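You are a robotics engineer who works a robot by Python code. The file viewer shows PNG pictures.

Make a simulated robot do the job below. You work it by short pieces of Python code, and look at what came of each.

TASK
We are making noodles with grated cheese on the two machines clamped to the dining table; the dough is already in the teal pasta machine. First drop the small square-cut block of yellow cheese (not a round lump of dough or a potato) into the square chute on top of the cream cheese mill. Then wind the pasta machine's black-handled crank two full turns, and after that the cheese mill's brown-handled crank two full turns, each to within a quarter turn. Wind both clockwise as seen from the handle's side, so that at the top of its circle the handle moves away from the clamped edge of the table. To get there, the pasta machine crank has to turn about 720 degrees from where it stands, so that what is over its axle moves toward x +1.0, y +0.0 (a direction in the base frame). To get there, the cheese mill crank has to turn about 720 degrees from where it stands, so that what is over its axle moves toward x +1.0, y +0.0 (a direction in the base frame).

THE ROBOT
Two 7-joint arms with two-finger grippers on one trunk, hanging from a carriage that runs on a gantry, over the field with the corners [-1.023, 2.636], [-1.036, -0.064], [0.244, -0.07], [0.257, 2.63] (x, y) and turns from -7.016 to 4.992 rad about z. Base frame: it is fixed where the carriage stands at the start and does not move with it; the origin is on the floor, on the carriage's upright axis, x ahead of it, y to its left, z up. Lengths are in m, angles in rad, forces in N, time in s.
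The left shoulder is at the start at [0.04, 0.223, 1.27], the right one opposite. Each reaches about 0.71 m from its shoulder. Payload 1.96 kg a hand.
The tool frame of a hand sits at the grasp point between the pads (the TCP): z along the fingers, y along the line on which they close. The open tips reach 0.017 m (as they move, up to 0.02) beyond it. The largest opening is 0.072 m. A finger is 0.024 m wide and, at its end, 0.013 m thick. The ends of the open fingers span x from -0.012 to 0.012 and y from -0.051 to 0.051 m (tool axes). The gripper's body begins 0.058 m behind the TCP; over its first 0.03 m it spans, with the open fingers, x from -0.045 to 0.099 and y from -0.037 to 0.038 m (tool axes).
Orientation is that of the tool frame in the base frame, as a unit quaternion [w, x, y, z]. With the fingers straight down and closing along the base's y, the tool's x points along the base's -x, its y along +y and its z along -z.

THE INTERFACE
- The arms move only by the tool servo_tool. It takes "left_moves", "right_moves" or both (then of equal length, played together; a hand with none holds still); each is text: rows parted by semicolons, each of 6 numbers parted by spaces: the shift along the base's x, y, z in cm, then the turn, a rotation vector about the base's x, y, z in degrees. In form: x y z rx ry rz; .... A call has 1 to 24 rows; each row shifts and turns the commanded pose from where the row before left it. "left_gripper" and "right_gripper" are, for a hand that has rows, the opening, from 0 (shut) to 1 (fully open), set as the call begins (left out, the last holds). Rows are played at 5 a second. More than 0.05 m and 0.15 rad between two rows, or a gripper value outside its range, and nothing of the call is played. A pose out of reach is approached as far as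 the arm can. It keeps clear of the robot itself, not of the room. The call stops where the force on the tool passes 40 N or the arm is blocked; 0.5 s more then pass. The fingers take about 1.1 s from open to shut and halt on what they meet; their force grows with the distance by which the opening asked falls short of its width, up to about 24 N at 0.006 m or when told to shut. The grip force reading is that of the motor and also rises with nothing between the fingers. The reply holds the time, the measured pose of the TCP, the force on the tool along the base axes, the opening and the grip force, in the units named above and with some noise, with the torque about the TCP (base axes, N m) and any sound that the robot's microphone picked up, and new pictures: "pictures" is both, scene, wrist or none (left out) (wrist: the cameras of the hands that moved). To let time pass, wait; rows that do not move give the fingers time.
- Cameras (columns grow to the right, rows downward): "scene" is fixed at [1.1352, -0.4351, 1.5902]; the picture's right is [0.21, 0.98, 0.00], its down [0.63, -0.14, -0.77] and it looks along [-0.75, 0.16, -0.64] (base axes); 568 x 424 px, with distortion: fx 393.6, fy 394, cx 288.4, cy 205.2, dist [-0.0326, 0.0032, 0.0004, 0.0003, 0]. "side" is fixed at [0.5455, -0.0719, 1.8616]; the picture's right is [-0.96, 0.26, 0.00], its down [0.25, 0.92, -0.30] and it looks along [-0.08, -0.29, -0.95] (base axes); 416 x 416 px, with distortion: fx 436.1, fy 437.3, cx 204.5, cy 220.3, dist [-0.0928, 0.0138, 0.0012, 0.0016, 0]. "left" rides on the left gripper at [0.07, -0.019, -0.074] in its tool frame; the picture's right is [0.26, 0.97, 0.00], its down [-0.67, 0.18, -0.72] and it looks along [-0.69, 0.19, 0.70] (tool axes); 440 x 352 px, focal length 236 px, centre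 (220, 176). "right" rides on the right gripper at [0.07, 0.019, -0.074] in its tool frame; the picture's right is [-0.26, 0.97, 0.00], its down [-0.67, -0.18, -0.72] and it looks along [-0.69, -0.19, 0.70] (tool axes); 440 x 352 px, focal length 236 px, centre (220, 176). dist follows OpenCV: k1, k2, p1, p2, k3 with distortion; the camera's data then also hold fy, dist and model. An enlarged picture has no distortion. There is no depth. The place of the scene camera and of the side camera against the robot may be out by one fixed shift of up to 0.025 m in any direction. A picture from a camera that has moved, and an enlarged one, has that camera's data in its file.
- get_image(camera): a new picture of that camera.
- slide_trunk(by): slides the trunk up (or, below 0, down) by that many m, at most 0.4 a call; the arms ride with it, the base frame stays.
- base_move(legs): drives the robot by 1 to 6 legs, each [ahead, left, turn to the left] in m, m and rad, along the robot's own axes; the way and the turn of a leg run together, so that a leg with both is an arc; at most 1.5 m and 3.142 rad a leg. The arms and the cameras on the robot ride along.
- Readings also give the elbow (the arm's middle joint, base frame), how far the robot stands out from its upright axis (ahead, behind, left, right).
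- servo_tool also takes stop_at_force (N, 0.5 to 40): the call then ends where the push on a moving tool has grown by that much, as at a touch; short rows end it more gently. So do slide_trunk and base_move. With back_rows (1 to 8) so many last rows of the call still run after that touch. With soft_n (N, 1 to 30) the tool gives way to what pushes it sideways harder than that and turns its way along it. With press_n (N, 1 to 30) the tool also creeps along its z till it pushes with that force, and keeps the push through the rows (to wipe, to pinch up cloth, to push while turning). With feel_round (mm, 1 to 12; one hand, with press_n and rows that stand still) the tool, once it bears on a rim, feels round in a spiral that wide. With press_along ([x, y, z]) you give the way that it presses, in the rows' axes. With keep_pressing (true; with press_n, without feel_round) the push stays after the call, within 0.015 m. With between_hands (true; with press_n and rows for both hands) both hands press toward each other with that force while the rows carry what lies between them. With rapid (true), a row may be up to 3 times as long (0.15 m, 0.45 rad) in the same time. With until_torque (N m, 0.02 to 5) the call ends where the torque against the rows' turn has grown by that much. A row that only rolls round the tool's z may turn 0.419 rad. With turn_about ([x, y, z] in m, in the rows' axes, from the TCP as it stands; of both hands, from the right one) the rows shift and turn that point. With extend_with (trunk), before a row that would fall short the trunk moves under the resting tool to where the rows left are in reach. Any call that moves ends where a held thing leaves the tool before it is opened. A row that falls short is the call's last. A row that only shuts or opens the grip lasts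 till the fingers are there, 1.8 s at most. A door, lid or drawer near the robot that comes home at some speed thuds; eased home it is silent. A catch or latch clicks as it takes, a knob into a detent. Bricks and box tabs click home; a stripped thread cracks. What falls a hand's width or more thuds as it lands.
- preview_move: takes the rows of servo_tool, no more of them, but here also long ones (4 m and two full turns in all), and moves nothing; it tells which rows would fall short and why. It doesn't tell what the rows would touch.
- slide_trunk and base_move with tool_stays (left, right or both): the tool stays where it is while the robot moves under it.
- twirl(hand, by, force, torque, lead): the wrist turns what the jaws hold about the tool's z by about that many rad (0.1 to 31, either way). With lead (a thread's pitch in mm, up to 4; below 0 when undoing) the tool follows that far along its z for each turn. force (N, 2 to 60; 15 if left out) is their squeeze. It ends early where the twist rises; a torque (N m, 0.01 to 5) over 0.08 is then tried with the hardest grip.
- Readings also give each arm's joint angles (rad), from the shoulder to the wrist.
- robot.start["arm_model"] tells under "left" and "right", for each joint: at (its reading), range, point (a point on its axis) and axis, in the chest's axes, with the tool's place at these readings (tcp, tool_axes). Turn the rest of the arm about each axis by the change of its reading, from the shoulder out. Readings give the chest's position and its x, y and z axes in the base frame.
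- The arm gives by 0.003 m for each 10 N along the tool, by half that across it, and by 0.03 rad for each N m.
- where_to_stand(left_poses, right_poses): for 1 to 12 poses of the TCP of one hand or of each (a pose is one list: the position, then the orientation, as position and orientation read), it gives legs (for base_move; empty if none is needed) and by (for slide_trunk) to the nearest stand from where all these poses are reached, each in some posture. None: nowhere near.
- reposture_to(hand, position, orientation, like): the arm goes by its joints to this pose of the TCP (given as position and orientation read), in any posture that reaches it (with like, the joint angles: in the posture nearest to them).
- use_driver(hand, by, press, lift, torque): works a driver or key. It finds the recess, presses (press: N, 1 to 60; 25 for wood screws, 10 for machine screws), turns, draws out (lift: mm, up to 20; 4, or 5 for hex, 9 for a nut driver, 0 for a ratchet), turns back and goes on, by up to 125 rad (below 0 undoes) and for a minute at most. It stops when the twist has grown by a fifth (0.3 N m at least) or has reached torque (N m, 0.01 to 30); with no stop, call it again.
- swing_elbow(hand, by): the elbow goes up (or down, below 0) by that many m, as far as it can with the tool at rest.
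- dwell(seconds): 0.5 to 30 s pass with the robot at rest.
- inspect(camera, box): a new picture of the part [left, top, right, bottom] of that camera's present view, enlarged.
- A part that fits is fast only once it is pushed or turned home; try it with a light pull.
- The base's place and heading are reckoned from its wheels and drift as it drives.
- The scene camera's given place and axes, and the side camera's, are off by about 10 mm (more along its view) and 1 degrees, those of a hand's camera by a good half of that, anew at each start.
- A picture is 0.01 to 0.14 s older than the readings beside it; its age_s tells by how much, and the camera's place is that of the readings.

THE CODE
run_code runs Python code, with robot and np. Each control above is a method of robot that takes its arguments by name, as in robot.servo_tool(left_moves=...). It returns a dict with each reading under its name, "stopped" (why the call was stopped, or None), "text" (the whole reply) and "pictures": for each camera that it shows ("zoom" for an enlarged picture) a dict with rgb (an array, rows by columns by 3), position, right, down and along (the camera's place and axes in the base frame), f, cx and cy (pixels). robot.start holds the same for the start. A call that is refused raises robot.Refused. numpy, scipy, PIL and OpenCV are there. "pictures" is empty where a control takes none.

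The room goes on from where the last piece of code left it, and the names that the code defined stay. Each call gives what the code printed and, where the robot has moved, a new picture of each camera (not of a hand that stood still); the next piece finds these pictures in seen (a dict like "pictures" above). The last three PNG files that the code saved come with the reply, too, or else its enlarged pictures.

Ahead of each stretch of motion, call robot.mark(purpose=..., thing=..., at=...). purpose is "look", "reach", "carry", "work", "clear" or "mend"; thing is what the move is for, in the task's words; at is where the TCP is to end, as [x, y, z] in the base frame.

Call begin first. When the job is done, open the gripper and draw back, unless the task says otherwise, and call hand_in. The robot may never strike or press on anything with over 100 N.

Request:
begin()

```text
The code runs in /workdir/runs/start0.
time: 0.0
left_position: [0.3074, -0.0485, 1.3289]
left_orientation: [0.0, 0.0, 1.0, -0.001]
left_wrist_force: [-0.7, 0.5, 0.2]
left_moment: [-0.02, 0.02, -0.01]
left_gripper_width: 0.0722
left_grasp_force: 0.1
left_joint angles: [2.862, -0.243, 0.949, 1.314, 0.721, -1.436, 0.25]
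left_elbow: [0.1255, 0.1392, 1.5037]
right_position: [0.3477, -0.363, 1.2109]
right_orientation: [0.0, 0.0, 1.0, 0.0]
right_wrist_force: [0.4, 0.4, 0.6]
right_moment: [0.0, -0.01, 0.0]
right_gripper_width: 0.0719
right_grasp_force: 0.1
right_joint angles: [2.943, 0.431, -0.038, 1.859, 0.719, -0.916, -0.74]
right_elbow: [0.1152, -0.3308, 1.4982]
trunk travel left (down, up): [-0.593, 0.247]
robot x, y, heading: [-0.0048, 0.005, 0.002]
stands out: [0.396, 0.094, 0.284, 0.415]
chest position: [0.0007, -0.0006, 1.2701]
chest axes: [[1.0, 0.0, 0.0], [0.0, 1.0, 0.0], [0.0, 0.0, 1.0]]
at 0 s; pictures: scene, right, left, side
```

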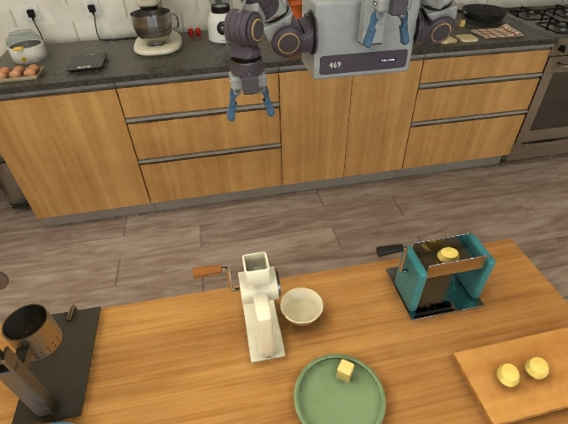

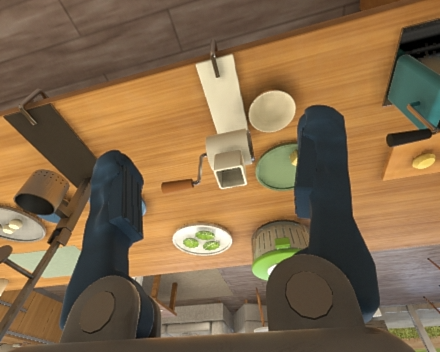

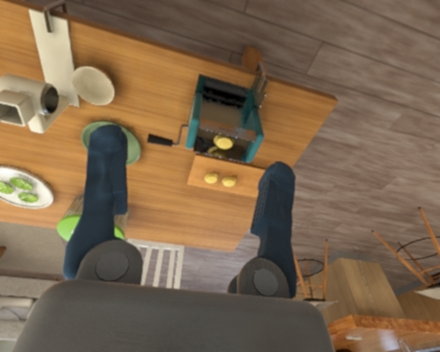

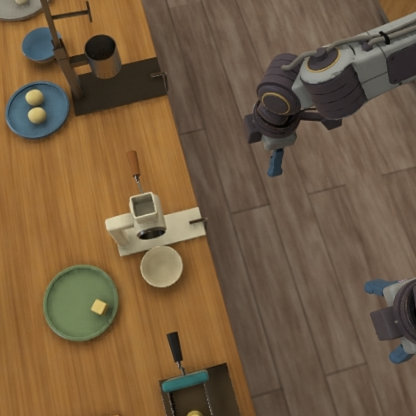

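```python
import numpy as np, cv2, json
from PIL import Image
S=robot.start
print(S.keys())
for k,v in S['pictures'].items():
    print(k,{a:(b if a!='rgb' else b.shape) for a,b in v.items()})
print(json.dumps(S['arm_model'],default=lambda o:o.tolist()))
z1=robot.inspect(camera='scene',box=[180,240,340,370])
z2=robot.inspect(camera='scene',box=[365,210,505,330])
z3=robot.inspect(camera='side',box=[90,140,220,270])
for z in (z1,z2,z3):
    print(z['text'])
    print({a:(b if a!='rgb' else b.shape) for a,b in z['pictures']['zoom'].items()})
```

```text
dict_keys(['stopped', 'text', 'time', 'left_position', 'left_orientation', 'left_wrist_force', 'left_moment', 'left_gripper_width', 'left_grasp_force', 'left_joint angles', 'left_elbow', 'right_position', 'right_orientation', 'right_wrist_force', 'right_moment', 'right_gripper_width', 'right_grasp_force', 'right_joint angles', 'right_elbow', 'trunk travel left (down, up)', 'robot x, y, heading', 'stands out', 'chest position', 'chest axes', 'pictures', 'arm_model'])
scene {'position': array([ 1.1352, -0.4351,  1.5902]), 'right': array([0.2107, 0.9775, 0.    ]), 'down': array([ 0.6281, -0.1354, -0.7663]), 'along': array([-0.7491,  0.1615, -0.6425]), 'f': 393.6, 'cx': 288.4, 'cy': 205.2, 'fy': 394.0, 'dist': array([-0.0326,  0.0032,  0.0004,  0.0003,  0.    ]), 'model': 'radial', 'age_s': 0.028, 'rgb': (424, 568, 3)}
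right {'position': array([ 0.2769, -0.3451,  1.2834]), 'right': array([ 2.636e-01,  9.646e-01, -4.000e-04]), 'down': array([ 0.6743, -0.1839,  0.7152]), 'along': array([ 0.6899, -0.1888, -0.6989]), 'f': 236.3, 'cx': 220.0, 'cy': 176.0, 'age_s': 0.047, 'rgb': (352, 440, 3)}
left {'position': array([ 0.2374, -0.0665,  1.4023]), 'right': array([-2.617e-01,  9.652e-01, -3.000e-04]), 'down': array([0.6744, 0.1831, 0.7153]), 'along': array([ 0.6904,  0.187 , -0.6989]), 'f': 236.3, 'cx': 220.0, 'cy': 176.0, 'age_s': 0.013, 'rgb': (352, 440, 3)}
side {'position': array([ 0.5455, -0.0719,  1.8616]), 'right': array([-0.9645,  0.2642,  0.    ]), 'down': array([ 0.2518,  0.9192, -0.3026]), 'along': array([-0.08  , -0.2919, -0.9531]), 'f': 436.1, 'cx': 204.5, 'cy': 220.3, 'fy': 437.3, 'dist': array([-0.0928,  0.0138,  0.0012,  0.0016,  0.    ]), 'model': 'radial', 'age_s': 0.021, 'rgb': (416, 416, 3)}
{"left": {"at": [2.86304, -0.24243, 0.94963, 1.31441, 0.72169, -1.43658, 0.24993], "range": [[-1.15192, 2.96706], [-0.40143, 2.56563], [-2.56563, 2.56563], [0.03491, 2.51327], [-1.46608, 1.46608], [-2.00713, 2.00713], [-3.00197, 3.00197]], "point": [[0.04, 0.1579, 0.0], [0.04, 0.2227, 0.0], [0.0609, 0.2039, 0.073], [0.1236, 0.1382, 0.2336], [0.2408, -0.0309, 0.2408], [0.3075, -0.0479, 0.2315], [0.3075, -0.048, 0.1765]], "axis": [[0.0, -1.0, 0.0], [-0.9614, 0.0, 0.275], [-0.267, 0.24, -0.9333], [0.8203, 0.5649, -0.0894], [0.13, -0.032, 0.991], [-0.2478, -0.9688, 0.0012], [0.0003, 0.0012, 1.0]], "slides": [false, false, false, false, false, false, false], "tcp": [0.3074, -0.0481, 0.0585], "tool_axes": [[-1.0, 0.0005, 0.0003], [0.0005, 1.0, -0.0012], [-0.0003, -0.0012, -1.0]]}, "right": {"at": [2.94315, 0.43075, -0.03875, 1.85912, 0.71977, -0.91665, -0.7395], "range": [[-1.15192, 2.96706],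 [-0.40143, 2.56563], [-2.56563, 2.56563], [0.03491, 2.51327], [-1.46608, 1.46608], [-2.00713, 2.00713], [-3.00197, 3.00197]], "point": [[0.04, -0.1579, 0.0], [0.04, -0.2227, 0.0], [0.054, -0.2553, 0.0697], [0.1138, -0.3325, 0.2263], [0.3068, -0.3265, 0.155], [0.3475, -0.3636, 0.1128], [0.3476, -0.3636, 0.0578]], "axis": [[0.0, -1.0, 0.0], [0.9804, 0.0, -0.1971], [0.1791, -0.4175, 0.8908], [0.1201, 0.908, 0.4014], [-0.4494, 0.4103, -0.7936], [-0.6739, -0.7389, -0.0004], [0.0002, 0.0003, -1.0]], "slides": [false, false, false, false, false, false, false], "tcp": [0.3476, -0.3636, -0.0602], "tool_axes": [[-1.0, -0.0001, -0.0002], [-0.0001, 1.0, 0.0003], [0.0002, 0.0003, -1.0]]}}
3.21 times; it has an f, cx and cy of its own
{'position': array([ 1.1352, -0.4351,  1.5902]), 'right': array([0.2107, 0.9775, 0.    ]), 'down': array([ 0.6281, -0.1354, -0.7663]), 'along': array([-0.7491,  0.1615, -0.6425]), 'f': 1264.1, 'cx': 376.0, 'cy': -111.8, 'age_s': 0.028, 'rgb': (421, 568, 3)}
3.47 times; it has an f, cx and cy of its own
{'position': array([ 1.1352, -0.4351,  1.5902]), 'right': array([0.2107, 0.9775, 0.    ]), 'down': array([ 0.6281, -0.1354, -0.7663]), 'along': array([-0.7491,  0.1615, -0.6425]), 'f': 1365.8, 'cx': -229.6, 'cy': -16.8, 'age_s': 0.028, 'rgb': (421, 568, 3)}
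3.17 times; it has an f, cx and cy of its own
{'position': array([ 0.5455, -0.0719,  1.8616]), 'right': array([-0.9645,  0.2642,  0.    ]), 'down': array([ 0.2518,  0.9192, -0.3026]), 'along': array([-0.08  , -0.2919, -0.9531]), 'f': 1380.8, 'cx': 366.6, 'cy': 257.0, 'age_s': 0.021, 'rgb': (416, 416, 3)}
at 0 s; pictures: 002_zoom.png, 003_zoom.png, 004_zoom.png
```

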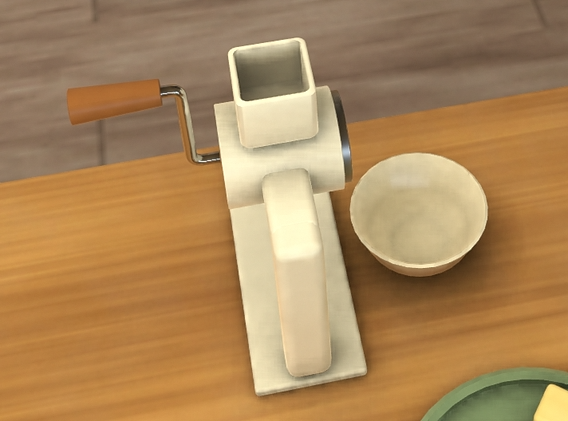

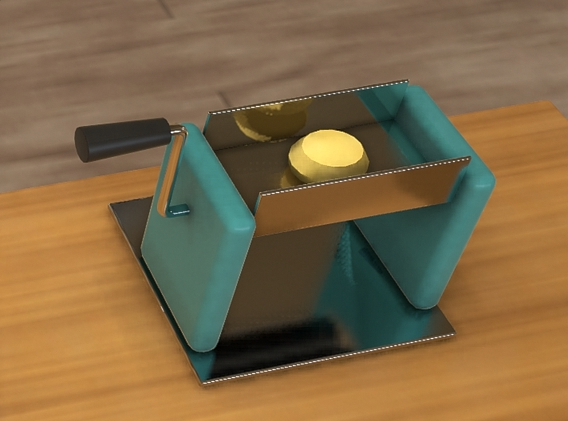

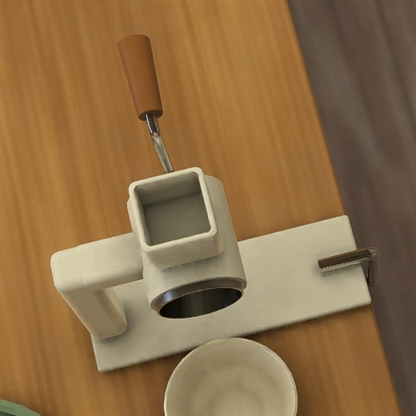

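```python
Z={}
Z['sc_mill']=z1['pictures']['zoom'];Z['sc_pasta']=z2['pictures']['zoom'];Z['sd_mill']=z3['pictures']['zoom']
def zoom(name,cam,box):
    z=robot.inspect(camera=cam,box=box)['pictures']['zoom'];Z[name]=z;return z
zoom('sd_pasta','side',[145,316,245,416])
zoom('sd_cheese','side',[65,272,135,342])
zoom('sc_cheese','scene',[300,335,395,406])
```

```text
at 0 s; pictures: 005_zoom.png, 006_zoom.png, 007_zoom.png
```

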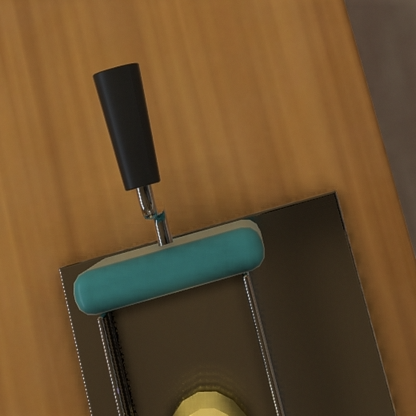

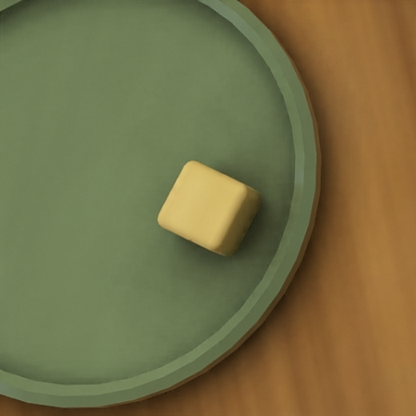

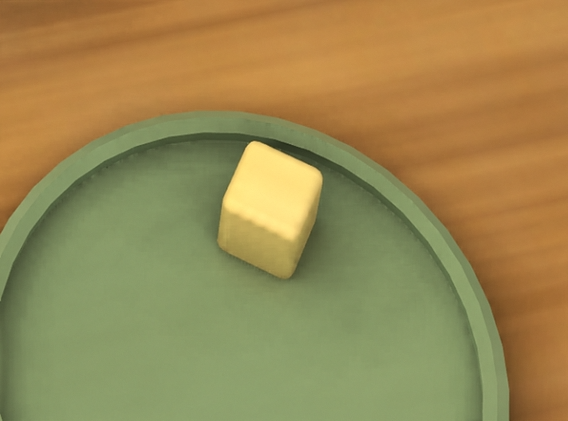

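```python
zoom('r_mill','right',[150,110,270,206])
zoom('r_pasta','right',[350,70,440,160])
zoom('l_pasta','left',[135,65,275,177])
```

```text
at 0 s; pictures: 008_zoom.png, 009_zoom.png, 010_zoom.png
```

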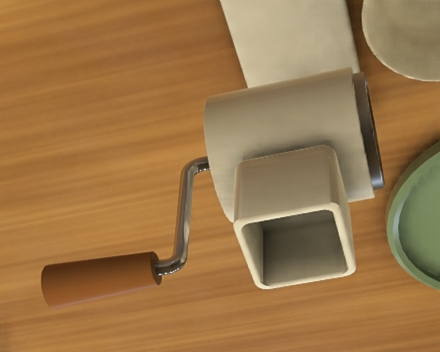

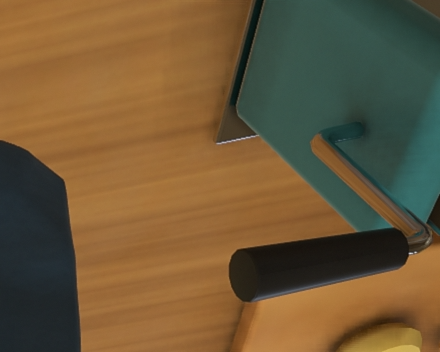

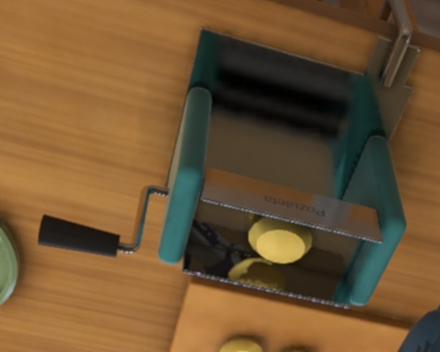

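```python
zoom('l_mill','left',[0,55,110,143])
zoom('sc_rtip','scene',[210,60,290,130])
zoom('sd_ltip','side',[336,270,416,370])
```

```text
at 0 s; pictures: 011_zoom.png, 012_zoom.png, 013_zoom.png
```

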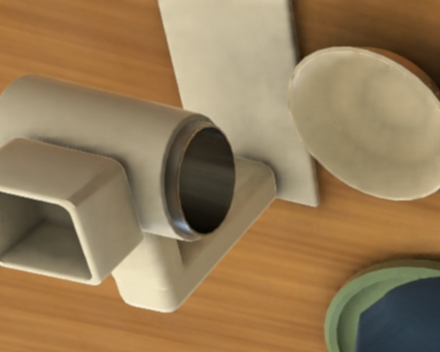

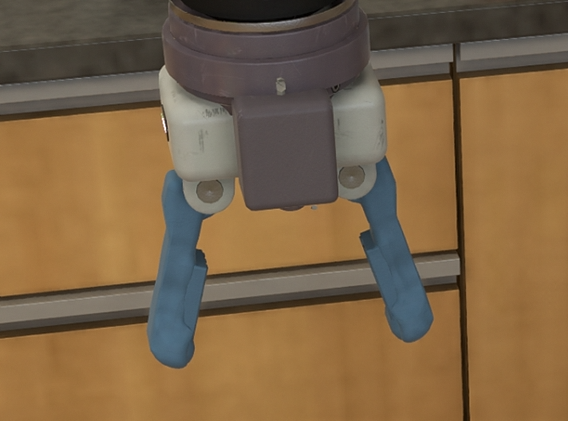

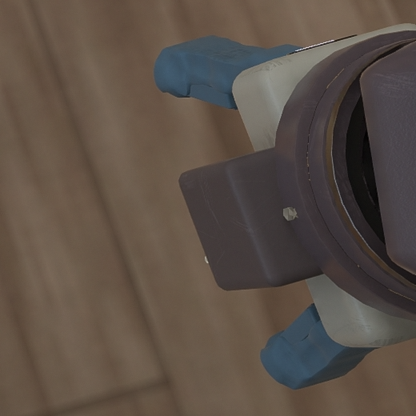

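```python
zoom('sd_rtip','side',[240,120,310,190])
zoom('sc_ltip','scene',[345,0,425,60])
zoom('r_cheese','right',[245,130,325,194])
```

```text
at 0 s; pictures: 014_zoom.png, 015_zoom.png, 016_zoom.png
```

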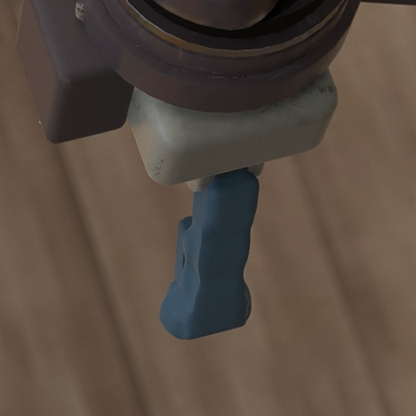

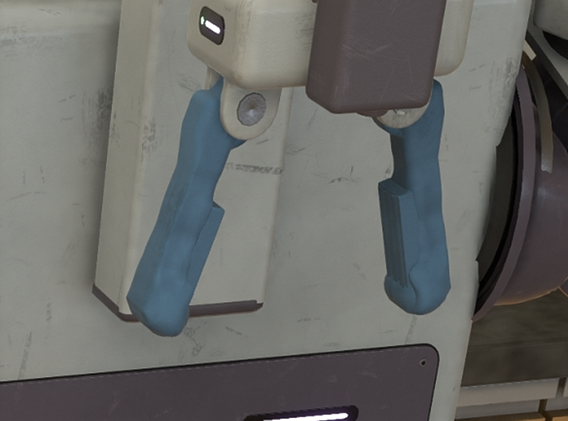

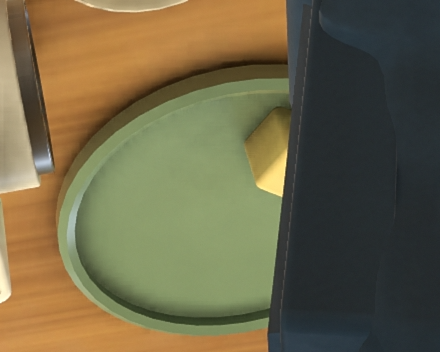

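```python
from scipy.optimize import least_squares
from scipy.spatial.transform import Rotation as Rot
def camR(z): return np.stack([z['right'],z['down'],z['along']],1)
def camof(n): return {'sc':'scene','sd':'side','r':'right','l':'left'}[n.split('_')[0]]
obs={
'ch_mm':{'sc_mill':(229,49),'sd_mill':(202,167),'r_mill':(234,221)},
'ch_mp':{'sc_mill':(304,38),'sd_mill':(217,234),'r_mill':(338,202),'l_mill':(73,204)},
'ch_pp':{'sc_mill':(315,93),'sd_mill':(144,252),'r_mill':(356,273),'l_mill':(99,283)},
'ch_pm':{'sc_mill':(236,105),'sd_mill':(129,183),'r_mill':(258,290)},
'mh_free':{'sc_mill':(69,106),'sd_mill':(133,40),'r_mill':(46,286)},
'mh_in':{'sc_mill':(160,92),'sd_mill':(150,114),'r_mill':(157,268)},
'm_topbend':{'sc_mill':(180,90),'r_mill':(180,265),'sd_mill':(155,133)},
'm_axbend':{'sc_mill':(193,159),'r_mill':(188,167)},
'mb_pp':{'sc_mill':(367,372),'sd_mill':(99,371),'l_mill':(318,206)},
'ph_free':{'sc_pasta':(82,144),'sd_pasta':(116,69),'r_pasta':(242,275),'l_pasta':(42,229)},
'ph_in':{'sc_pasta':(167,131),'sd_pasta':(142,185),'r_pasta':(402,247),'l_pasta':(118,245)},
'p_topbend':{'sc_pasta':(183,130),'sd_pasta':(149,212),'r_pasta':(428,240),'l_pasta':(135,248)},
'p_axbend':{'sc_pasta':(163,212),'r_pasta':(317,140),'l_pasta':(147,189),'sd_pasta':(159,215)},
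'p_axin':{'sc_pasta':(188,208),'r_pasta':(363,129),'l_pasta':(168,192),'sd_pasta':(166,243)},
'pb_mm':{'sc_pasta':(109,204),'sd_pasta':(336,192),'l_pasta':(202,28)},
'pb_pm':{'sc_pasta':(202,383),'sd_pasta':(60,268),'r_pasta':(217,143)},
'cA':{'sd_cheese':(190,159),'sc_cheese':(222,203)},
'cB':{'sd_cheese':(248,186),'sc_cheese':(252,140)},
'cC':{'sd_cheese':(219,251),'sc_cheese':(324,172)},
'cD':{'sd_cheese':(156,222),'sc_cheese':(296,234)},
'cCb':{'sd_cheese':(231,256)},
}
del obs['cCb']
rp=np.array(S['right_position']);lp=np.array(S['left_position'])
known=[('sc_rtip',(174,360),rp+[0,-.044,-.015]),('sc_rtip',(412,335),rp+[0,.044,-.015]),
('sc_ltip',(165,328),lp+[0,-.044,-.015]),('sc_ltip',(420,307),lp+[0,.044,-.015]),
('sd_rtip',(208,326),rp+[0,.046,-.015]),('sd_ltip',(183,70),lp+[0,-.044,-.012]),('sd_ltip',(290,360),lp+[0,.044,-.012])]
CAMS=['scene','side','right','left']
def proj(z,P,d=np.zeros(6)):
    R=camR(z); c=z['position']+R@d[:3]; R=R@Rot.from_rotvec(d[3:]).as_matrix()
    q=(np.asarray(P)-c)@R
    return np.stack([z['cx']+z['f']*q[...,0]/q[...,2],z['cy']+z['f']*q[...,1]/q[...,2]],-1)
def ray(z,uv,d=np.zeros(6)):
    R=camR(z); c=z['position']+R@d[:3]; R=R@Rot.from_rotvec(d[3:]).as_matrix()
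    v=R@np.array([(uv[0]-z['cx'])/z['f'],(uv[1]-z['cy'])/z['f'],1]);return c,v/np.linalg.norm(v)
def tri(o,D=None):
    A=np.zeros((3,3));b=np.zeros(3)
    for n,uv in o.items():
        c,v=ray(Z[n],uv,D[camof(n)] if D else np.zeros(6));M=np.eye(3)-np.outer(v,v);A+=M;b+=M@c
    return np.linalg.solve(A,b)
def BA(verbose=True):
    names=list(obs)
    x0=np.concatenate([np.zeros(24)]+[tri(obs[n]) for n in names])
    sig={'scene':[.012,.012,.018]+[.017]*3,'side':[.012,.012,.018]+[.017]*3,'right':[.004,.004,.006]+[.008]*3,'left':[.004,.004,.006]+[.008]*3}
    def res(x):
        D={c:x[6*i:6*i+6] for i,c in enumerate(CAMS)};r=[]
        for c in CAMS: r+=list(D[c]/np.array(sig[c]))
        for i,n in enumerate(names):
            P=x[24+3*i:27+3*i]
            for k,uv in obs[n].items(): r+=list((proj(Z[k],P,D[camof(k)])-uv)/2.0)
        for k,uv,P in known: r+=list((proj(Z[k],P,D[camof(k)])-uv)/8.0)
        return np.array(r)
    s=least_squares(res,x0,loss='soft_l1')
    D={c:s.x[6*i:6*i+6] for i,c in enumerate(CAMS)}
    P={n:s.x[24+3*i:27+3*i] for i,n in enumerate(names)}
    cov=np.linalg.inv(s.jac.T@s.jac);sd=np.sqrt(np.diag(cov))
    if verbose:
        for c in CAMS: print(c,np.round(D[c],4))
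        for i,n in enumerate(names): print(n,np.round(P[n],4),np.round(sd[24+3*i:27+3*i],4),[np.round(np.linalg.norm(proj(Z[k],P[n],D[camof(k)])-uv),1).item() for k,uv in obs[n].items()])
        print([np.round(proj(Z[k],Q,D[camof(k)])-uv,1).tolist() for k,uv,Q in known])
    return D,P
D,P=BA()
```

```text
scene [-0.0084 -0.0106 -0.0077 -0.0017 -0.0101  0.0097]
side [ 0.0128 -0.0006  0.0004 -0.0024 -0.0019  0.0017]
right [ 0.0032 -0.0004  0.007   0.0014  0.0043 -0.0024]
left [ 0.0077 -0.0015 -0.0129  0.0033  0.0084 -0.0003]
ch_mm [ 0.553  -0.4268  0.9868] [0.0033 0.0027 0.0036] [0.5, 0.7, 0.4]
ch_mp [ 0.5545 -0.3771  0.9866] [0.0032 0.0025 0.0035] [0.1, 1.0, 0.9, 1.6]
ch_pp [ 0.6033 -0.3782  0.9869] [0.0033 0.0026 0.0036] [0.1, 0.8, 0.8, 1.3]
ch_pm [ 0.6027 -0.4283  0.9875] [0.0034 0.0028 0.0037] [0.4, 0.2, 0.2]
mh_free [ 0.5764 -0.5333  0.9835] [0.0037 0.0032 0.0039] [1.6, 1.5, 1.0]
mh_in [ 0.578  -0.4746  0.9837] [0.0035 0.0029 0.0038] [0.4, 1.3, 1.2]
m_topbend [ 0.5784 -0.4619  0.9834] [0.0035 0.0029 0.0037] [0.4, 0.8, 1.4]
m_axbend [ 0.5771 -0.4615  0.9107] [0.0037 0.0031 0.0042] [0.2, 0.2]
mb_pp [ 0.6779 -0.3645  0.7709] [0.0044 0.0034 0.0055] [0.6, 1.1, 0.5]
ph_free [ 0.586  -0.1323  0.9614] [0.0031 0.0026 0.0036] [1.2, 1.1, 2.1, 1.3]
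ph_in [ 0.5862 -0.0746  0.9626] [0.0032 0.0027 0.0037] [1.6, 2.1, 2.8, 1.5]
p_topbend [ 0.5869 -0.0628  0.9604] [0.0031 0.0028 0.0036] [0.9, 0.7, 0.5, 0.1]
p_axbend [ 0.5871 -0.062   0.8788] [0.0035 0.0031 0.0042] [0.8, 1.9, 1.0, 5.9]
p_axin [ 0.5865 -0.044   0.879 ] [0.0035 0.0031 0.0042] [0.8, 1.2, 1.1, 1.1]
pb_mm [ 0.489  -0.0429  0.7718] [0.0038 0.0034 0.0057] [1.0, 0.3, 0.6]
pb_pm [ 0.6555 -0.045   0.7718] [0.0042 0.0037 0.0053] [0.4, 0.1, 0.4]
cA [ 0.7523 -0.268   0.8063] [0.0044 0.0035 0.0052] [0.1, 0.1]
cB [ 0.7315 -0.2502  0.8061] [0.0043 0.0034 0.0051] [1.1, 0.9]
cC [ 0.7484 -0.2279  0.8048] [0.0044 0.0035 0.0052] [0.2, 0.1]
cD [ 0.7702 -0.2461  0.8087] [0.0045 0.0036 0.0052] [0.8, 0.7]
[[2.6, 0.3], [1.5, -1.3], [-2.1, 2.6], [-0.8, 0.9], [-10.1, 0.9], [6.4, 2.6], [11.9, -0.9]]
at 0 s; pictures: none, as the robot has not moved
```

```python
print('box corner',tri({'sd_rtip':(52,143),'sc_rtip':(338,199)},D)-rp)
print('box top',tri({'sd_rtip':(16,45),'sc_rtip':(331,105)},D)-rp)
print('white corner',tri({'sd_rtip':(155,180),'sc_rtip':(386,158)},D)-rp)
def onz(n,uv,z):
    c,v=ray(Z[n],uv,D[camof(n)]);return c+v*(z-c[2])/v[2]
def ony(n,uv,y):
    c,v=ray(Z[n],uv,D[camof(n)]);return c+v*(y-c[1])/v[1]
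print('side top', ony('sc_pasta',(190,124),-0.040), ony('sc_pasta',(243,228),-0.040))
zoom('sd_bowl','side',[125,230,200,305])
zoom('sd_rarm','side',[235,10,416,191])
zoom('r_bowl','right',[235,80,310,140])
```

```text
box corner [0.0404604  0.01429016 0.05833828]
box top [0.05235698 0.00934047 0.09789939]
white corner [0.01959021 0.03380786 0.06232664]
side top [ 0.55935134 -0.04        0.93257865] [ 0.64116615 -0.04        0.92035642]
at 0 s; pictures: 017_zoom.png, 018_zoom.png, 019_zoom.png
```

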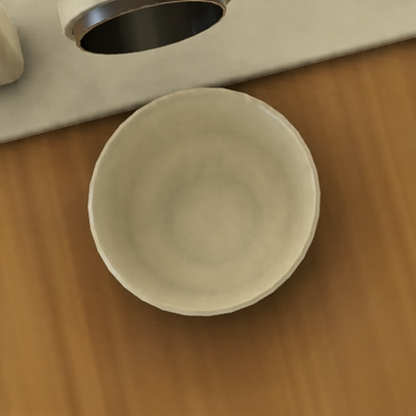

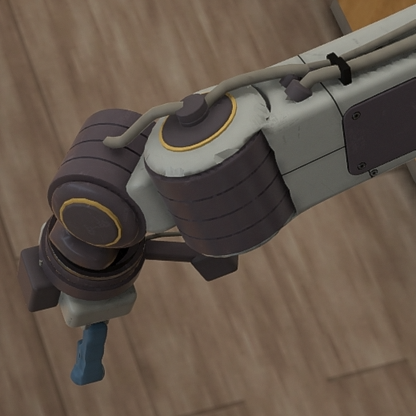

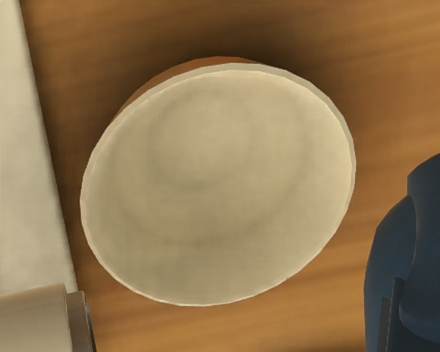

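```python
bc=tri({'sd_bowl':(204,202),'sc_mill':(419,209),'r_bowl':(218,184)},D);print('bowl',bc,np.linalg.norm(onz('sd_bowl',(89,202),bc[2])-bc))
AM=S['arm_model']
def fk(q,hand='right',pts=False):
    m=AM[hand];R=np.eye(3);t=np.zeros(3);pp=[];ax=[]
    for i in range(7):
        p=np.array(m['point'][i]);a=np.array(m['axis'][i]);a=a/np.linalg.norm(a)
        pp.append(R@p+t);ax.append(R@a)
        Ri=Rot.from_rotvec(a*(q[i]-m['at'][i])).as_matrix()
        t=R@(p-Ri@p)+t;R=R@Ri
    T=R@np.array(m['tcp'])+t;RT=R@np.array(m['tool_axes']).T
    return (T,RT,np.array(pp),np.array(ax)) if pts else (T,RT)
LIM=np.array(AM['right']['range'])
def ik(p,R,q0,chest,head=0.,it=60,k=0.3):
    Rh=Rot.from_rotvec([0,0,head]).as_matrix();p=Rh.T@(np.array(p)-chest);R=Rh.T@R
    q=np.array(q0,float);mid=LIM.mean(1);hw=(LIM[:,1]-LIM[:,0])/2
    for j in range(it):
        T,RT,pp,ax=fk(q,pts=True)
        e=np.r_[p-T,0.3*Rot.from_matrix(R@RT.T).as_rotvec()]
        J=np.vstack([np.cross(ax,T-pp).T,0.3*ax.T])
        Ji=J.T@np.linalg.inv(J@J.T+1e-4*np.eye(6))
        dq=Ji@e
        if j<it-8: dq+=(np.eye(7)-Ji@J)@(-k*((q-mid)/hw)**5/hw)
        n=np.abs(dq).max()
        if n>0.3:dq*=0.3/n
        q=np.clip(q+dq,LIM[:,0],LIM[:,1])
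    return q,np.linalg.norm(e)
R0=np.diag([-1.,1,-1])
def Rz(d):return Rot.from_euler('z',d,degrees=True).as_matrix()
def Rx(d):return Rot.from_euler('x',d,degrees=True).as_matrix()
def Ry(d):return Rot.from_euler('y',d,degrees=True).as_matrix()
def Rcrank(t,a,s=-90): return Ry(-a)@Rx(t)@Rz(s)@R0
print(np.round(Rcrank(45,20),2))
q0=np.array(S['right_joint angles'])
def circ(c,r,R,chest,head=0):
    q=q0;Q=[];E=[]
    for th in np.radians(np.arange(0,360,45)):
        q,e=ik(np.array(c)+r*np.array([np.sin(th),0,np.cos(th)]),R,q,np.array(chest),head,it=50 if not Q else 25);Q.append(q);E.append(e)
    Q=np.array(Q);m=np.minimum(Q-LIM[:,0],LIM[:,1]-Q).min(0)
    return np.round(max(E),4),np.round(m,2)
for chest in ([.22,-.04,1.2],[.22,-.04,1.12]):
  for t,a in ((45,0),(45,20),(45,40),(55,30)):
    print(chest,t,a,'pasta',*circ([.587,-.112,.879],.082,Rcrank(t,a),chest),'mill',*circ([.5775,-.512,.911],.073,Rcrank(t,a),chest))
  for nm,p,R in (('cheese',[.7505,-.248,.806],Rz(-40)@R0),('chute',[.578,-.403,1.01],Rz(-90)@R0)):
    q,e=ik(p,R,q0,np.array(chest));print(nm,np.round(q,2),round(e,4))
```

```text
bowl [ 0.57913812 -0.30264701  0.80761769] 0.05270502146862851
[[-0.24  0.94  0.24]
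 [ 0.71  0.    0.71]
 [ 0.66  0.34 -0.66]]
[0.22, -0.04, 1.2] 45 0 pasta 0.0 [1.13 0.85 1.66 0.38 1.17 1.45 1.74] mill 0.0381 [0.92 1.15 1.61 0.   0.28 0.21 2.2 ]
[0.22, -0.04, 1.2] 45 20 pasta 0.0 [1.08 0.92 1.76 0.23 1.24 1.72 2.  ] mill 0.0094 [0.54 1.1  1.5  0.17 0.48 0.42 2.48]
[0.22, -0.04, 1.2] 45 40 pasta 0.0 [1.15 0.94 1.85 0.16 0.84 1.55 2.34] mill 0.0 [0.72 0.86 1.01 0.42 0.73 0.67 2.65]
[0.22, -0.04, 1.2] 55 30 pasta 0.0 [1.2  0.95 1.78 0.27 0.97 1.74 2.23] mill 0.0292 [0.82 1.09 1.16 0.   0.76 0.29 2.63]
cheese [ 1.25 -0.03 -0.01  0.21  0.   -1.04  0.73] 0.0011
chute [ 2.58  0.74  0.19  1.89  0.84 -0.48  0.83] 0.0
[0.22, -0.04, 1.12] 45 0 pasta 0.0 [0.95 0.97 1.52 0.24 0.98 1.44 1.61] mill 0.0128 [0.3  1.26 1.87 0.25 0.82 0.25 2.03]
[0.22, -0.04, 1.12] 45 20 pasta 0.0 [0.88 1.06 1.64 0.09 1.11 1.73 1.82] mill 0.0 [0.16 1.06 1.83 0.65 0.03 0.55 2.45]
[0.22, -0.04, 1.12] 45 40 pasta 0.0131 [0.88 1.09 1.75 0.   1.03 1.48 2.17] mill 0.0 [0.5  0.79 0.75 0.9  0.18 0.79 2.5 ]
[0.22, -0.04, 1.12] 55 30 pasta 0.0 [0.95 1.1  1.72 0.09 1.15 1.77 2.11] mill 0.0 [0.25 1.12 1.41 0.37 0.3  0.34 2.46]
cheese [ 1.66  0.03  0.35  0.73  0.55 -0.86  0.27] 0.0
chute [ 2.79  0.63  0.15  1.85  0.91 -0.72  0.79] 0.0
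at 0 s; pictures: none, as the robot has not moved
```

```python
for chest,head in (([.16,-.045,1.17],.35),([.18,-.05,1.17],.3),([.18,-.05,1.20],.3),([.2,-.05,1.2],.3)):
  Rh=Rot.from_rotvec([0,0,head]).as_matrix()
  print(chest,head,'shoulder',np.round(np.array(chest)+Rh@[.04,-.223,0],3),'left tcp',np.round(np.array(chest)+Rh@[.307,-.048,.058],3),'right tcp',np.round(np.array(chest)+Rh@[.3476,-.3636,-.06],3))
  for t,a in ((18,0),(18,15)):
    R=Rcrank(t,a,90)
    print('  ',t,a,'pasta',*circ([.587,-.110,.879],.082,R,chest,head),'mill',*circ([.5775,-.510,.911],.073,R,chest,head))
  for nm,p,R in (('cheese',[.7505,-.248,.806],Rz(50)@R0),('chute',[.578,-.403,1.01],Rz(90)@R0)):
    q,e=ik(p,R,q0,np.array(chest),head);print('  ',nm,np.round(q,2),round(e,4))
```

```text
[0.16, -0.045, 1.17] 0.35 shoulder [ 0.274 -0.241  1.17 ] left tcp [0.465 0.015 1.228] right tcp [ 0.611 -0.267  1.11 ]
   18 0 pasta 0.0 [0.54 0.9  2.09 0.24 0.93 1.54 1.35] mill 0.0 [0.38 1.19 1.25 0.73 0.47 0.86 0.98]
   18 15 pasta 0.0 [0.5  0.97 2.05 0.09 0.86 1.5  1.25] mill 0.0 [0.41 1.2  1.14 0.88 0.38 1.28 0.79]
   cheese [ 1.59  0.4   0.14  0.79  0.21 -0.79 -1.07] 0.0
   chute [ 2.49  0.18 -1.05  1.93 -0.59 -0.62 -1.84] 0.0
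[0.18, -0.05, 1.17] 0.3 shoulder [ 0.284 -0.251  1.17 ] left tcp [ 0.487 -0.005  1.228] right tcp [ 0.62  -0.295  1.11 ]
   18 0 pasta 0.0 [0.58 0.86 1.96 0.22 0.88 1.58 1.34] mill 0.0 [0.41 1.11 1.29 0.88 0.48 0.96 0.93]
   18 15 pasta 0.0 [0.56 0.92 1.92 0.06 0.81 1.46 1.25] mill 0.0 [0.43 1.13 1.17 0.8  0.39 1.34 0.73]
   cheese [ 1.64  0.35  0.17  0.89  0.25 -0.73 -1.08] 0.0
   chute [ 2.52  0.12 -0.99  2.   -0.55 -0.6  -1.86] 0.0
[0.18, -0.05, 1.2] 0.3 shoulder [ 0.284 -0.251  1.2  ] left tcp [ 0.487 -0.005  1.258] right tcp [ 0.62  -0.295  1.14 ]
   18 0 pasta 0.0 [0.66 0.81 2.06 0.26 1.01 1.62 1.36] mill 0.0 [0.48 1.16 1.36 0.81 0.51 0.98 0.93]
   18 15 pasta 0.0 [0.64 0.85 2.03 0.11 0.95 1.41 1.27] mill 0.0 [0.51 1.18 1.25 0.83 0.42 1.38 0.73]
   cheese [ 1.51  0.33  0.17  0.75  0.21 -0.75 -1.05] 0.0
   chute [ 2.48  0.19 -0.92  2.01 -0.47 -0.51 -1.88] 0.0
[0.2, -0.05, 1.2] 0.3 shoulder [ 0.304 -0.251  1.2  ] left tcp [ 0.507 -0.005  1.258] right tcp [ 0.64  -0.295  1.14 ]
   18 0 pasta 0.0 [0.65 0.85 2.02 0.18 0.97 1.69 1.35] mill 0.0 [0.49 1.15 1.3  0.88 0.49 1.08 0.87]
   18 15 pasta 0.0 [0.64 0.88 1.98 0.04 0.9  1.33 1.25] mill 0.0 [0.5  1.17 1.19 0.77 0.4  1.43 0.66]
   cheese [ 1.6   0.36  0.19  0.96  0.25 -0.63 -1.07] 0.0
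   chute [ 2.46  0.15 -0.99  2.09 -0.55 -0.47 -1.91] 0.0
at 0 s; pictures: none, as the robot has not moved
```

```python
th=0.3;sx,cx_=np.sin(th)/th,(1-np.cos(th))/th
al=np.linalg.solve([[sx,-cx_],[cx_,sx]],[0.18,-0.045]);print(al)
robot.mark(purpose='reach',thing='block of yellow cheese',at=[0.7505,-0.248,0.806])
r=robot.base_move(legs=[[float(al[0]),float(al[1]),th]]);print(r['text'])
r=robot.slide_trunk(by=-0.07);print(r['text'])
```

```text
[ 0.17189797 -0.07166199]
time: 1.8
left_position: [0.4899, -0.0016, 1.3279]
left_orientation: [0.0, -0.149, 0.989, 0.0]
left_wrist_force: [0.0, -0.1, 0.2]
left_moment: [0.0, 0.01, 0.0]
left_gripper_width: 0.0722
left_grasp_force: 0.1
left_joint angles: [2.862, -0.243, 0.949, 1.314, 0.723, -1.436, 0.25]
left_elbow: [0.2595, 0.1248, 1.5056]
right_position: [0.6207, -0.291, 1.2108]
right_orientation: [0.0, -0.149, 0.989, 0.0]
right_wrist_force: [0.4, 1.4, 0.4]
right_moment: [-0.03, 0.01, -0.02]
right_gripper_width: 0.0719
right_grasp_force: 0.1
right_joint angles: [2.943, 0.431, -0.038, 1.859, 0.719, -0.916, -0.74]
right_elbow: [0.3893, -0.3317, 1.496]
trunk travel left (down, up): [-0.593, 0.247]
robot x, y, heading: [0.1821, -0.0458, 0.296]
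stands out: [0.396, 0.094, 0.284, 0.415]
chest position: [0.1831, -0.0458, 1.2702]
chest axes: [[0.9559, 0.2938, 0.0002], [-0.2938, 0.9559, -0.0001], [-0.0002, 0.0, 1.0]]
time: 3.3
left_position: [0.49, -0.0019, 1.2598]
left_orientation: [0.0, -0.149, 0.989, 0.0]
left_wrist_force: [0.4, 0.6, 0.0]
left_moment: [0.01, 0.0, 0.03]
left_gripper_width: 0.0722
left_grasp_force: 0.0
left_joint angles: [2.866, -0.241, 0.946, 1.316, 0.707, -1.438, 0.262]
left_elbow: [0.2604, 0.1228, 1.4345]
right_position: [0.6225, -0.2918, 1.1398]
right_orientation: [0.0, -0.149, 0.989, 0.0]
right_wrist_force: [0.2, -0.8, -0.5]
right_moment: [0.0, 0.02, -0.03]
right_gripper_width: 0.0719
right_grasp_force: 0.0
right_joint angles: [2.943, 0.431, -0.037, 1.857, 0.724, -0.918, -0.742]
right_elbow: [0.3911, -0.3302, 1.4295]
trunk travel left (down, up): [-0.523, 0.317]
robot x, y, heading: [0.1826, -0.0459, 0.296]
stands out: [0.396, 0.094, 0.284, 0.415]
chest position: [0.1824, -0.0462, 1.202]
chest axes: [[0.9558, 0.2942, 0.0], [-0.2942, 0.9558, 0.0], [0.0, 0.0, 1.0]]
at 3 s; pictures: scene, right, left, side
```

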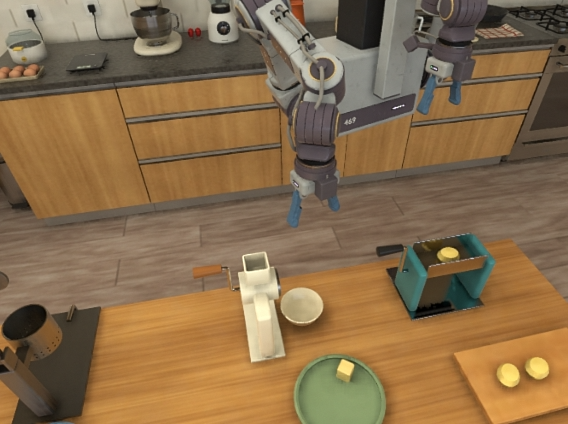

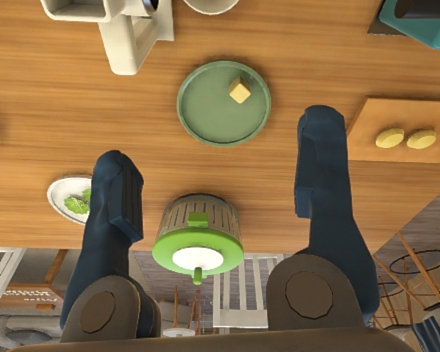

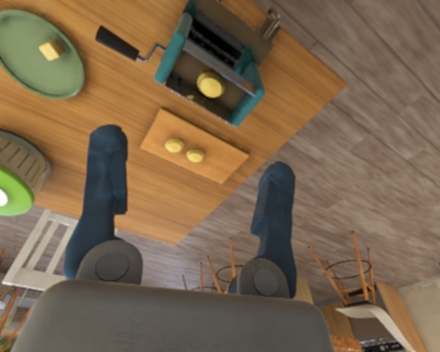

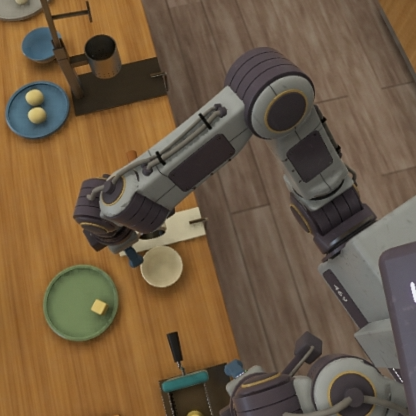

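```python
zoom('r_cheese2','right',[205,62,275,118])
zoom('l_cheese2','left',[15,22,85,78])
zoom('l_pasta2','left',[88,5,188,85])
for n,ps in (('r_cheese2',['cA','cB','cC','cD']),('l_cheese2',['cA','cB','cC','cD']),('l_pasta2',['ph_free','ph_in','p_topbend','p_axbend','p_axin'])):
    print(n,{p:np.round(proj(Z[n],P[p],D[camof(n)])).tolist() for p in ps})
```

```text
r_cheese2 {'cA': [149.0, 195.0], 'cB': [218.0, 125.0], 'cC': [290.0, 184.0], 'cD': [220.0, 259.0]}
l_cheese2 {'cA': [141.0, 151.0], 'cB': [208.0, 124.0], 'cC': [279.0, 209.0], 'cD': [206.0, 240.0]}
l_pasta2 {'ph_free': [41.0, 110.0], 'ph_in': [217.0, 217.0], 'p_topbend': [251.0, 236.0], 'p_axbend': [298.0, 163.0], 'p_axin': [340.0, 188.0]}
at 3 s; pictures: 023_zoom.png, 024_zoom.png, 025_zoom.png
```

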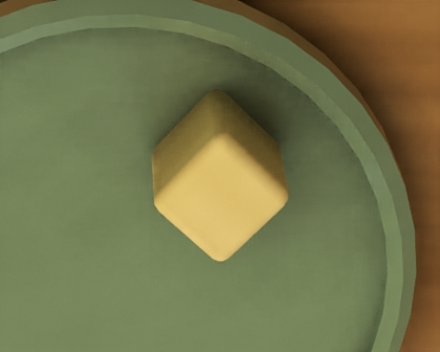

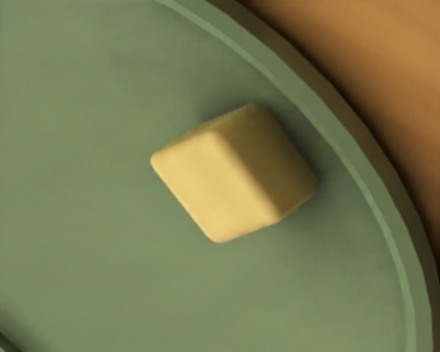

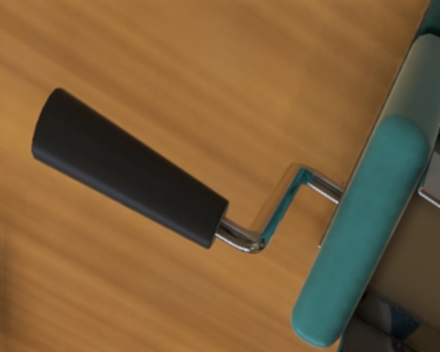

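```python
zoom('r_mill2','right',[35,0,185,100])
zoom('sc_rtip2','scene',[270,170,360,237])
zoom('sc_ltip2','scene',[400,60,485,123])
for n,ps in (('r_mill2',['ch_pp','ch_pm','mb_pp']),):
    print(n,{p:np.round(proj(Z[n],P[p],D[camof(n)])).tolist() for p in ps})
rp2=np.array(r['right_position']);lp2=np.array(r['left_position'])
for n,p in (('sc_rtip2',rp2),('sc_ltip2',lp2)):
    print(n,[np.round(proj(Z[n],p+Rz(17.1)@[0,s*.044,-.015],D['scene'])).tolist() for s in (-1,1)])
```

```text
r_mill2 {'ch_pp': [218.0, 51.0], 'ch_pm': [28.0, 40.0], 'mb_pp': [405.0, 113.0]}
sc_rtip2 [[150.0, 358.0], [409.0, 255.0]]
sc_ltip2 [[155.0, 358.0], [368.0, 291.0]]
at 3 s; pictures: 026_zoom.png, 027_zoom.png, 028_zoom.png
```

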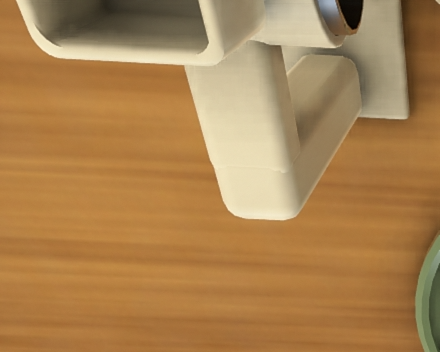

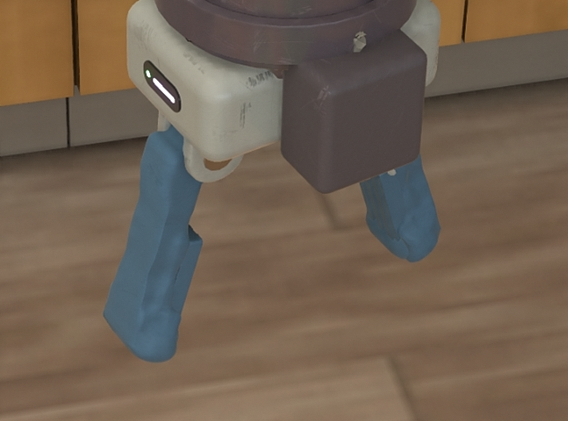

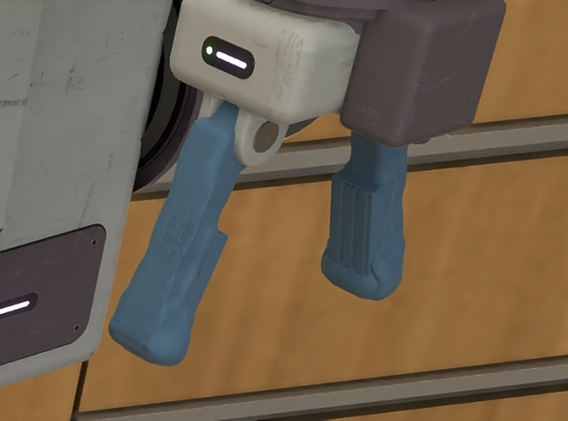

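```python
def add(n,d):
    for k,uv in d.items(): obs.setdefault(k,{})[n]=uv
add('r_cheese2',{'cA':(152,199),'cB':(221,130),'cC':(290,196),'cD':(220,264)})
add('l_cheese2',{'cA':(149,159),'cB':(213,129),'cC':(278,216),'cD':(217,244)})
add('l_pasta2',{'ph_free':(46,121),'ph_in':(219,225),'p_topbend':(257,245),'p_axbend':(301,171)})
add('r_mill2',{'ch_pp':(220,63),'ch_pm':(43,55),'mb_pp':(409,118)})
D,P=BA()
cc=np.mean([P[k] for k in('cA','cB','cC','cD')],0)
e1=(P['cC']-P['cB']+P['cD']-P['cA'])/2;e2=(P['cB']-P['cA']+P['cC']-P['cD'])/2
print(cc,np.linalg.norm(e1),np.linalg.norm(e2),np.degrees(np.arctan2(e1[1],e1[0])),np.degrees(np.arctan2(e2[1],e2[0])))
def q2R(q): return Rot.from_quat([q[1],q[2],q[3],q[0]]).as_matrix()
def rows_from(poses,p0,R0_):
    out=[];p,R=np.array(p0),R0_
    for pn,Rn in poses:
        d=(np.array(pn)-p)*100;w=np.degrees(Rot.from_matrix(Rn@R.T).as_rotvec())
        out.append(' '.join('%.3f'%v for v in np.r_[d,w]));p,R=np.array(pn),Rn
    return '; '.join(out)
def ease(n,a=0.25):
    t=(np.arange(n)+.5)/n;v=np.minimum(1,np.minimum(t,1-t)/a);return np.cumsum(v)/v.sum()
def bez(ctrl,n):
    c=np.array(ctrl,float);t=np.linspace(0,1,400)[:,None]
    from math import comb
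    m=len(c)-1;B=sum(comb(m,i)*(1-t)**(m-i)*t**i*c[i] for i in range(m+1))
    L=np.r_[0,np.cumsum(np.linalg.norm(np.diff(B,axis=0),axis=1))];s=ease(n)
    return np.stack([np.interp(s*L[-1],L,B[:,k]) for k in range(3)],1),s
def slerp(Ra,Rb,s): return Rot.from_rotvec(s*Rot.from_matrix(Rb@Ra.T).as_rotvec()).as_matrix()@Ra
def brief(r):
    print({k:r[k] for k in ('stopped','time','right_position','right_orientation','right_wrist_force','right_moment','right_gripper_width','right_grasp_force','right_joint angles','right_elbow','chest position')})
cp=np.array(r['right_position']);cR=q2R(r['right_orientation'])
yaw=(np.degrees(np.arctan2(e1[1],e1[0]))+np.degrees(np.arctan2(e2[1],e2[0]))-90)/2;print(yaw)
Rg=Rz(yaw)@R0;pre=cc+[0,0,0.06]
pts,s=bez([cp,pre+[0,0,.14],pre],12)
poses=[(p,slerp(cR,Rg,si)) for p,si in zip(pts,s)]
mv=rows_from(poses,cp,cR)
print(robot.preview_move(right_moves=mv)['text'])
```

```text
scene [-0.0086 -0.0087 -0.0135 -0.002  -0.01    0.0088]
side [ 0.0105 -0.0016 -0.0038 -0.0039 -0.      0.0006]
right [ 0.0039 -0.0009  0.0052  0.0029  0.0008 -0.0023]
left [ 0.008  -0.0027 -0.0165  0.0015  0.0123 -0.0006]
ch_mm [ 0.5542 -0.4279  0.9838] [0.0028 0.0025 0.0027] [0.6, 0.6, 0.5]
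ch_mp [ 0.5555 -0.3779  0.984 ] [0.0027 0.0024 0.0026] [0.4, 0.7, 1.0, 1.3]
ch_pp [ 0.6047 -0.3795  0.9843] [0.0026 0.0025 0.0027] [0.7, 1.4, 2.0, 1.4, 1.6]
ch_pm [ 0.6047 -0.429   0.984 ] [0.0028 0.0027 0.0028] [1.9, 0.9, 1.1, 1.4]
mh_free [ 0.5777 -0.5355  0.9804] [0.0032 0.003  0.0029] [1.8, 1.5, 1.5]
mh_in [ 0.5793 -0.4762  0.9806] [0.003  0.0027 0.0028] [0.4, 1.1, 1.0]
m_topbend [ 0.5797 -0.4634  0.9804] [0.003  0.0027 0.0028] [0.4, 0.8, 1.5]
m_axbend [ 0.5782 -0.4631  0.9068] [0.0032 0.0029 0.0029] [0.4, 0.3]
mb_pp [ 0.6798 -0.3646  0.7661] [0.0031 0.003  0.0035] [0.1, 1.2, 0.2, 0.7]
ph_free [ 0.5872 -0.1311  0.9587] [0.0022 0.0018 0.0027] [0.8, 0.9, 1.2, 1.0, 0.5]
ph_in [ 0.5874 -0.0732  0.9599] [0.0022 0.0016 0.003 ] [1.8, 1.8, 4.4, 1.3, 0.7]
p_topbend [ 0.588  -0.0606  0.9574] [0.0021 0.0016 0.0028] [1.5, 0.6, 0.8, 0.6, 1.3]
p_axbend [ 0.5882 -0.0598  0.875 ] [0.0022 0.0018 0.0031] [1.2, 2.1, 1.1, 5.1, 0.5]
p_axin [ 0.5875 -0.042   0.8755] [0.0022 0.0019 0.0031] [0.9, 1.3, 0.9, 1.3]
pb_mm [ 0.4891 -0.0407  0.7669] [0.0023 0.0023 0.0038] [1.0, 0.2, 0.7]
pb_pm [ 0.6571 -0.0429  0.7669] [0.0026 0.0022 0.0037] [0.7, 0.4, 0.7]
cA [ 0.7547 -0.2674  0.8009] [0.0029 0.0026 0.0031] [0.8, 0.8, 1.2, 2.1]
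cB [ 0.7333 -0.2498  0.8012] [0.0028 0.0025 0.0031] [0.8, 1.6, 1.3, 1.3]
cC [ 0.7513 -0.2278  0.8019] [0.0028 0.0025 0.0032] [3.0, 1.2, 0.9, 2.1]
cD [ 0.7727 -0.2455  0.8029] [0.0029 0.0026 0.0033] [0.9, 1.6, 2.3, 3.8]
[[6.1, -2.6], [3.5, -3.8], [-3.8, 3.5], [-4.1, 2.1], [-9.0, 2.6], [4.1, 1.5], [8.1, -4.6]]
[ 0.75300227 -0.24760954  0.80171401] 0.028399022224158497 0.027700868394202383 50.62393552663007 140.52860278308262
50.57626915485635
every row is in reach
at 3 s; pictures: scene, side
```

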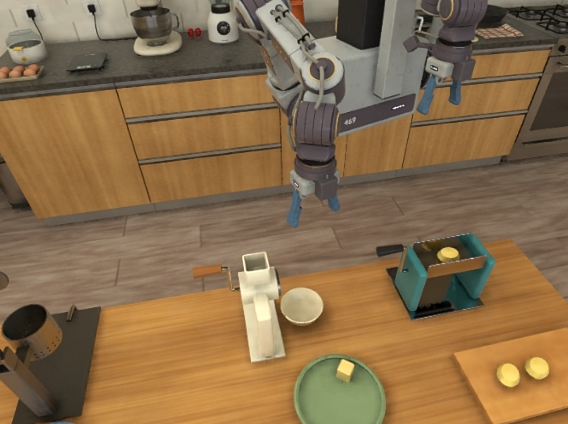

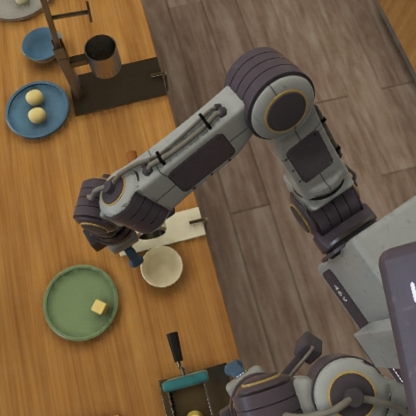

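```python
robot.mark(purpose='reach',thing='block of yellow cheese',at=[float(v) for v in cc])
r=robot.servo_tool(right_moves=mv,right_gripper=0.75);brief(r)
cp,cR=poses[-1];print(cp)
zoom('r_cheese3','right',[130,20,300,156])
print({p:np.round(proj(Z['r_cheese3'],P[p],D['right'])).tolist() for p in ['cA','cB','cC','cD']})
zoom('sc_pre','scene',[295,290,415,400])
```

```text
{'stopped': None, 'time': 6.5, 'right_position': [0.753, -0.2478, 0.8616], 'right_orientation': [0.0, -0.428, 0.904, -0.002], 'right_wrist_force': [-0.4, -0.1, -0.3], 'right_moment': [-0.02, -0.01, -0.02], 'right_gripper_width': 0.0539, 'right_grasp_force': 0.1, 'right_joint angles': [1.745, 0.342, 0.091, 0.993, 0.204, -0.735, -1.045], 'right_elbow': [0.5475, -0.2575, 1.2156], 'chest position': [0.1823, -0.0462, 1.202]}
[ 0.75300227 -0.24760954  0.86171401]
{'cA': [146.0, 172.0], 'cB': [268.0, 140.0], 'cC': [295.0, 255.0], 'cD': [185.0, 283.0]}
at 7 s; pictures: scene, right, side, 032_zoom.png, 033_zoom.png
```

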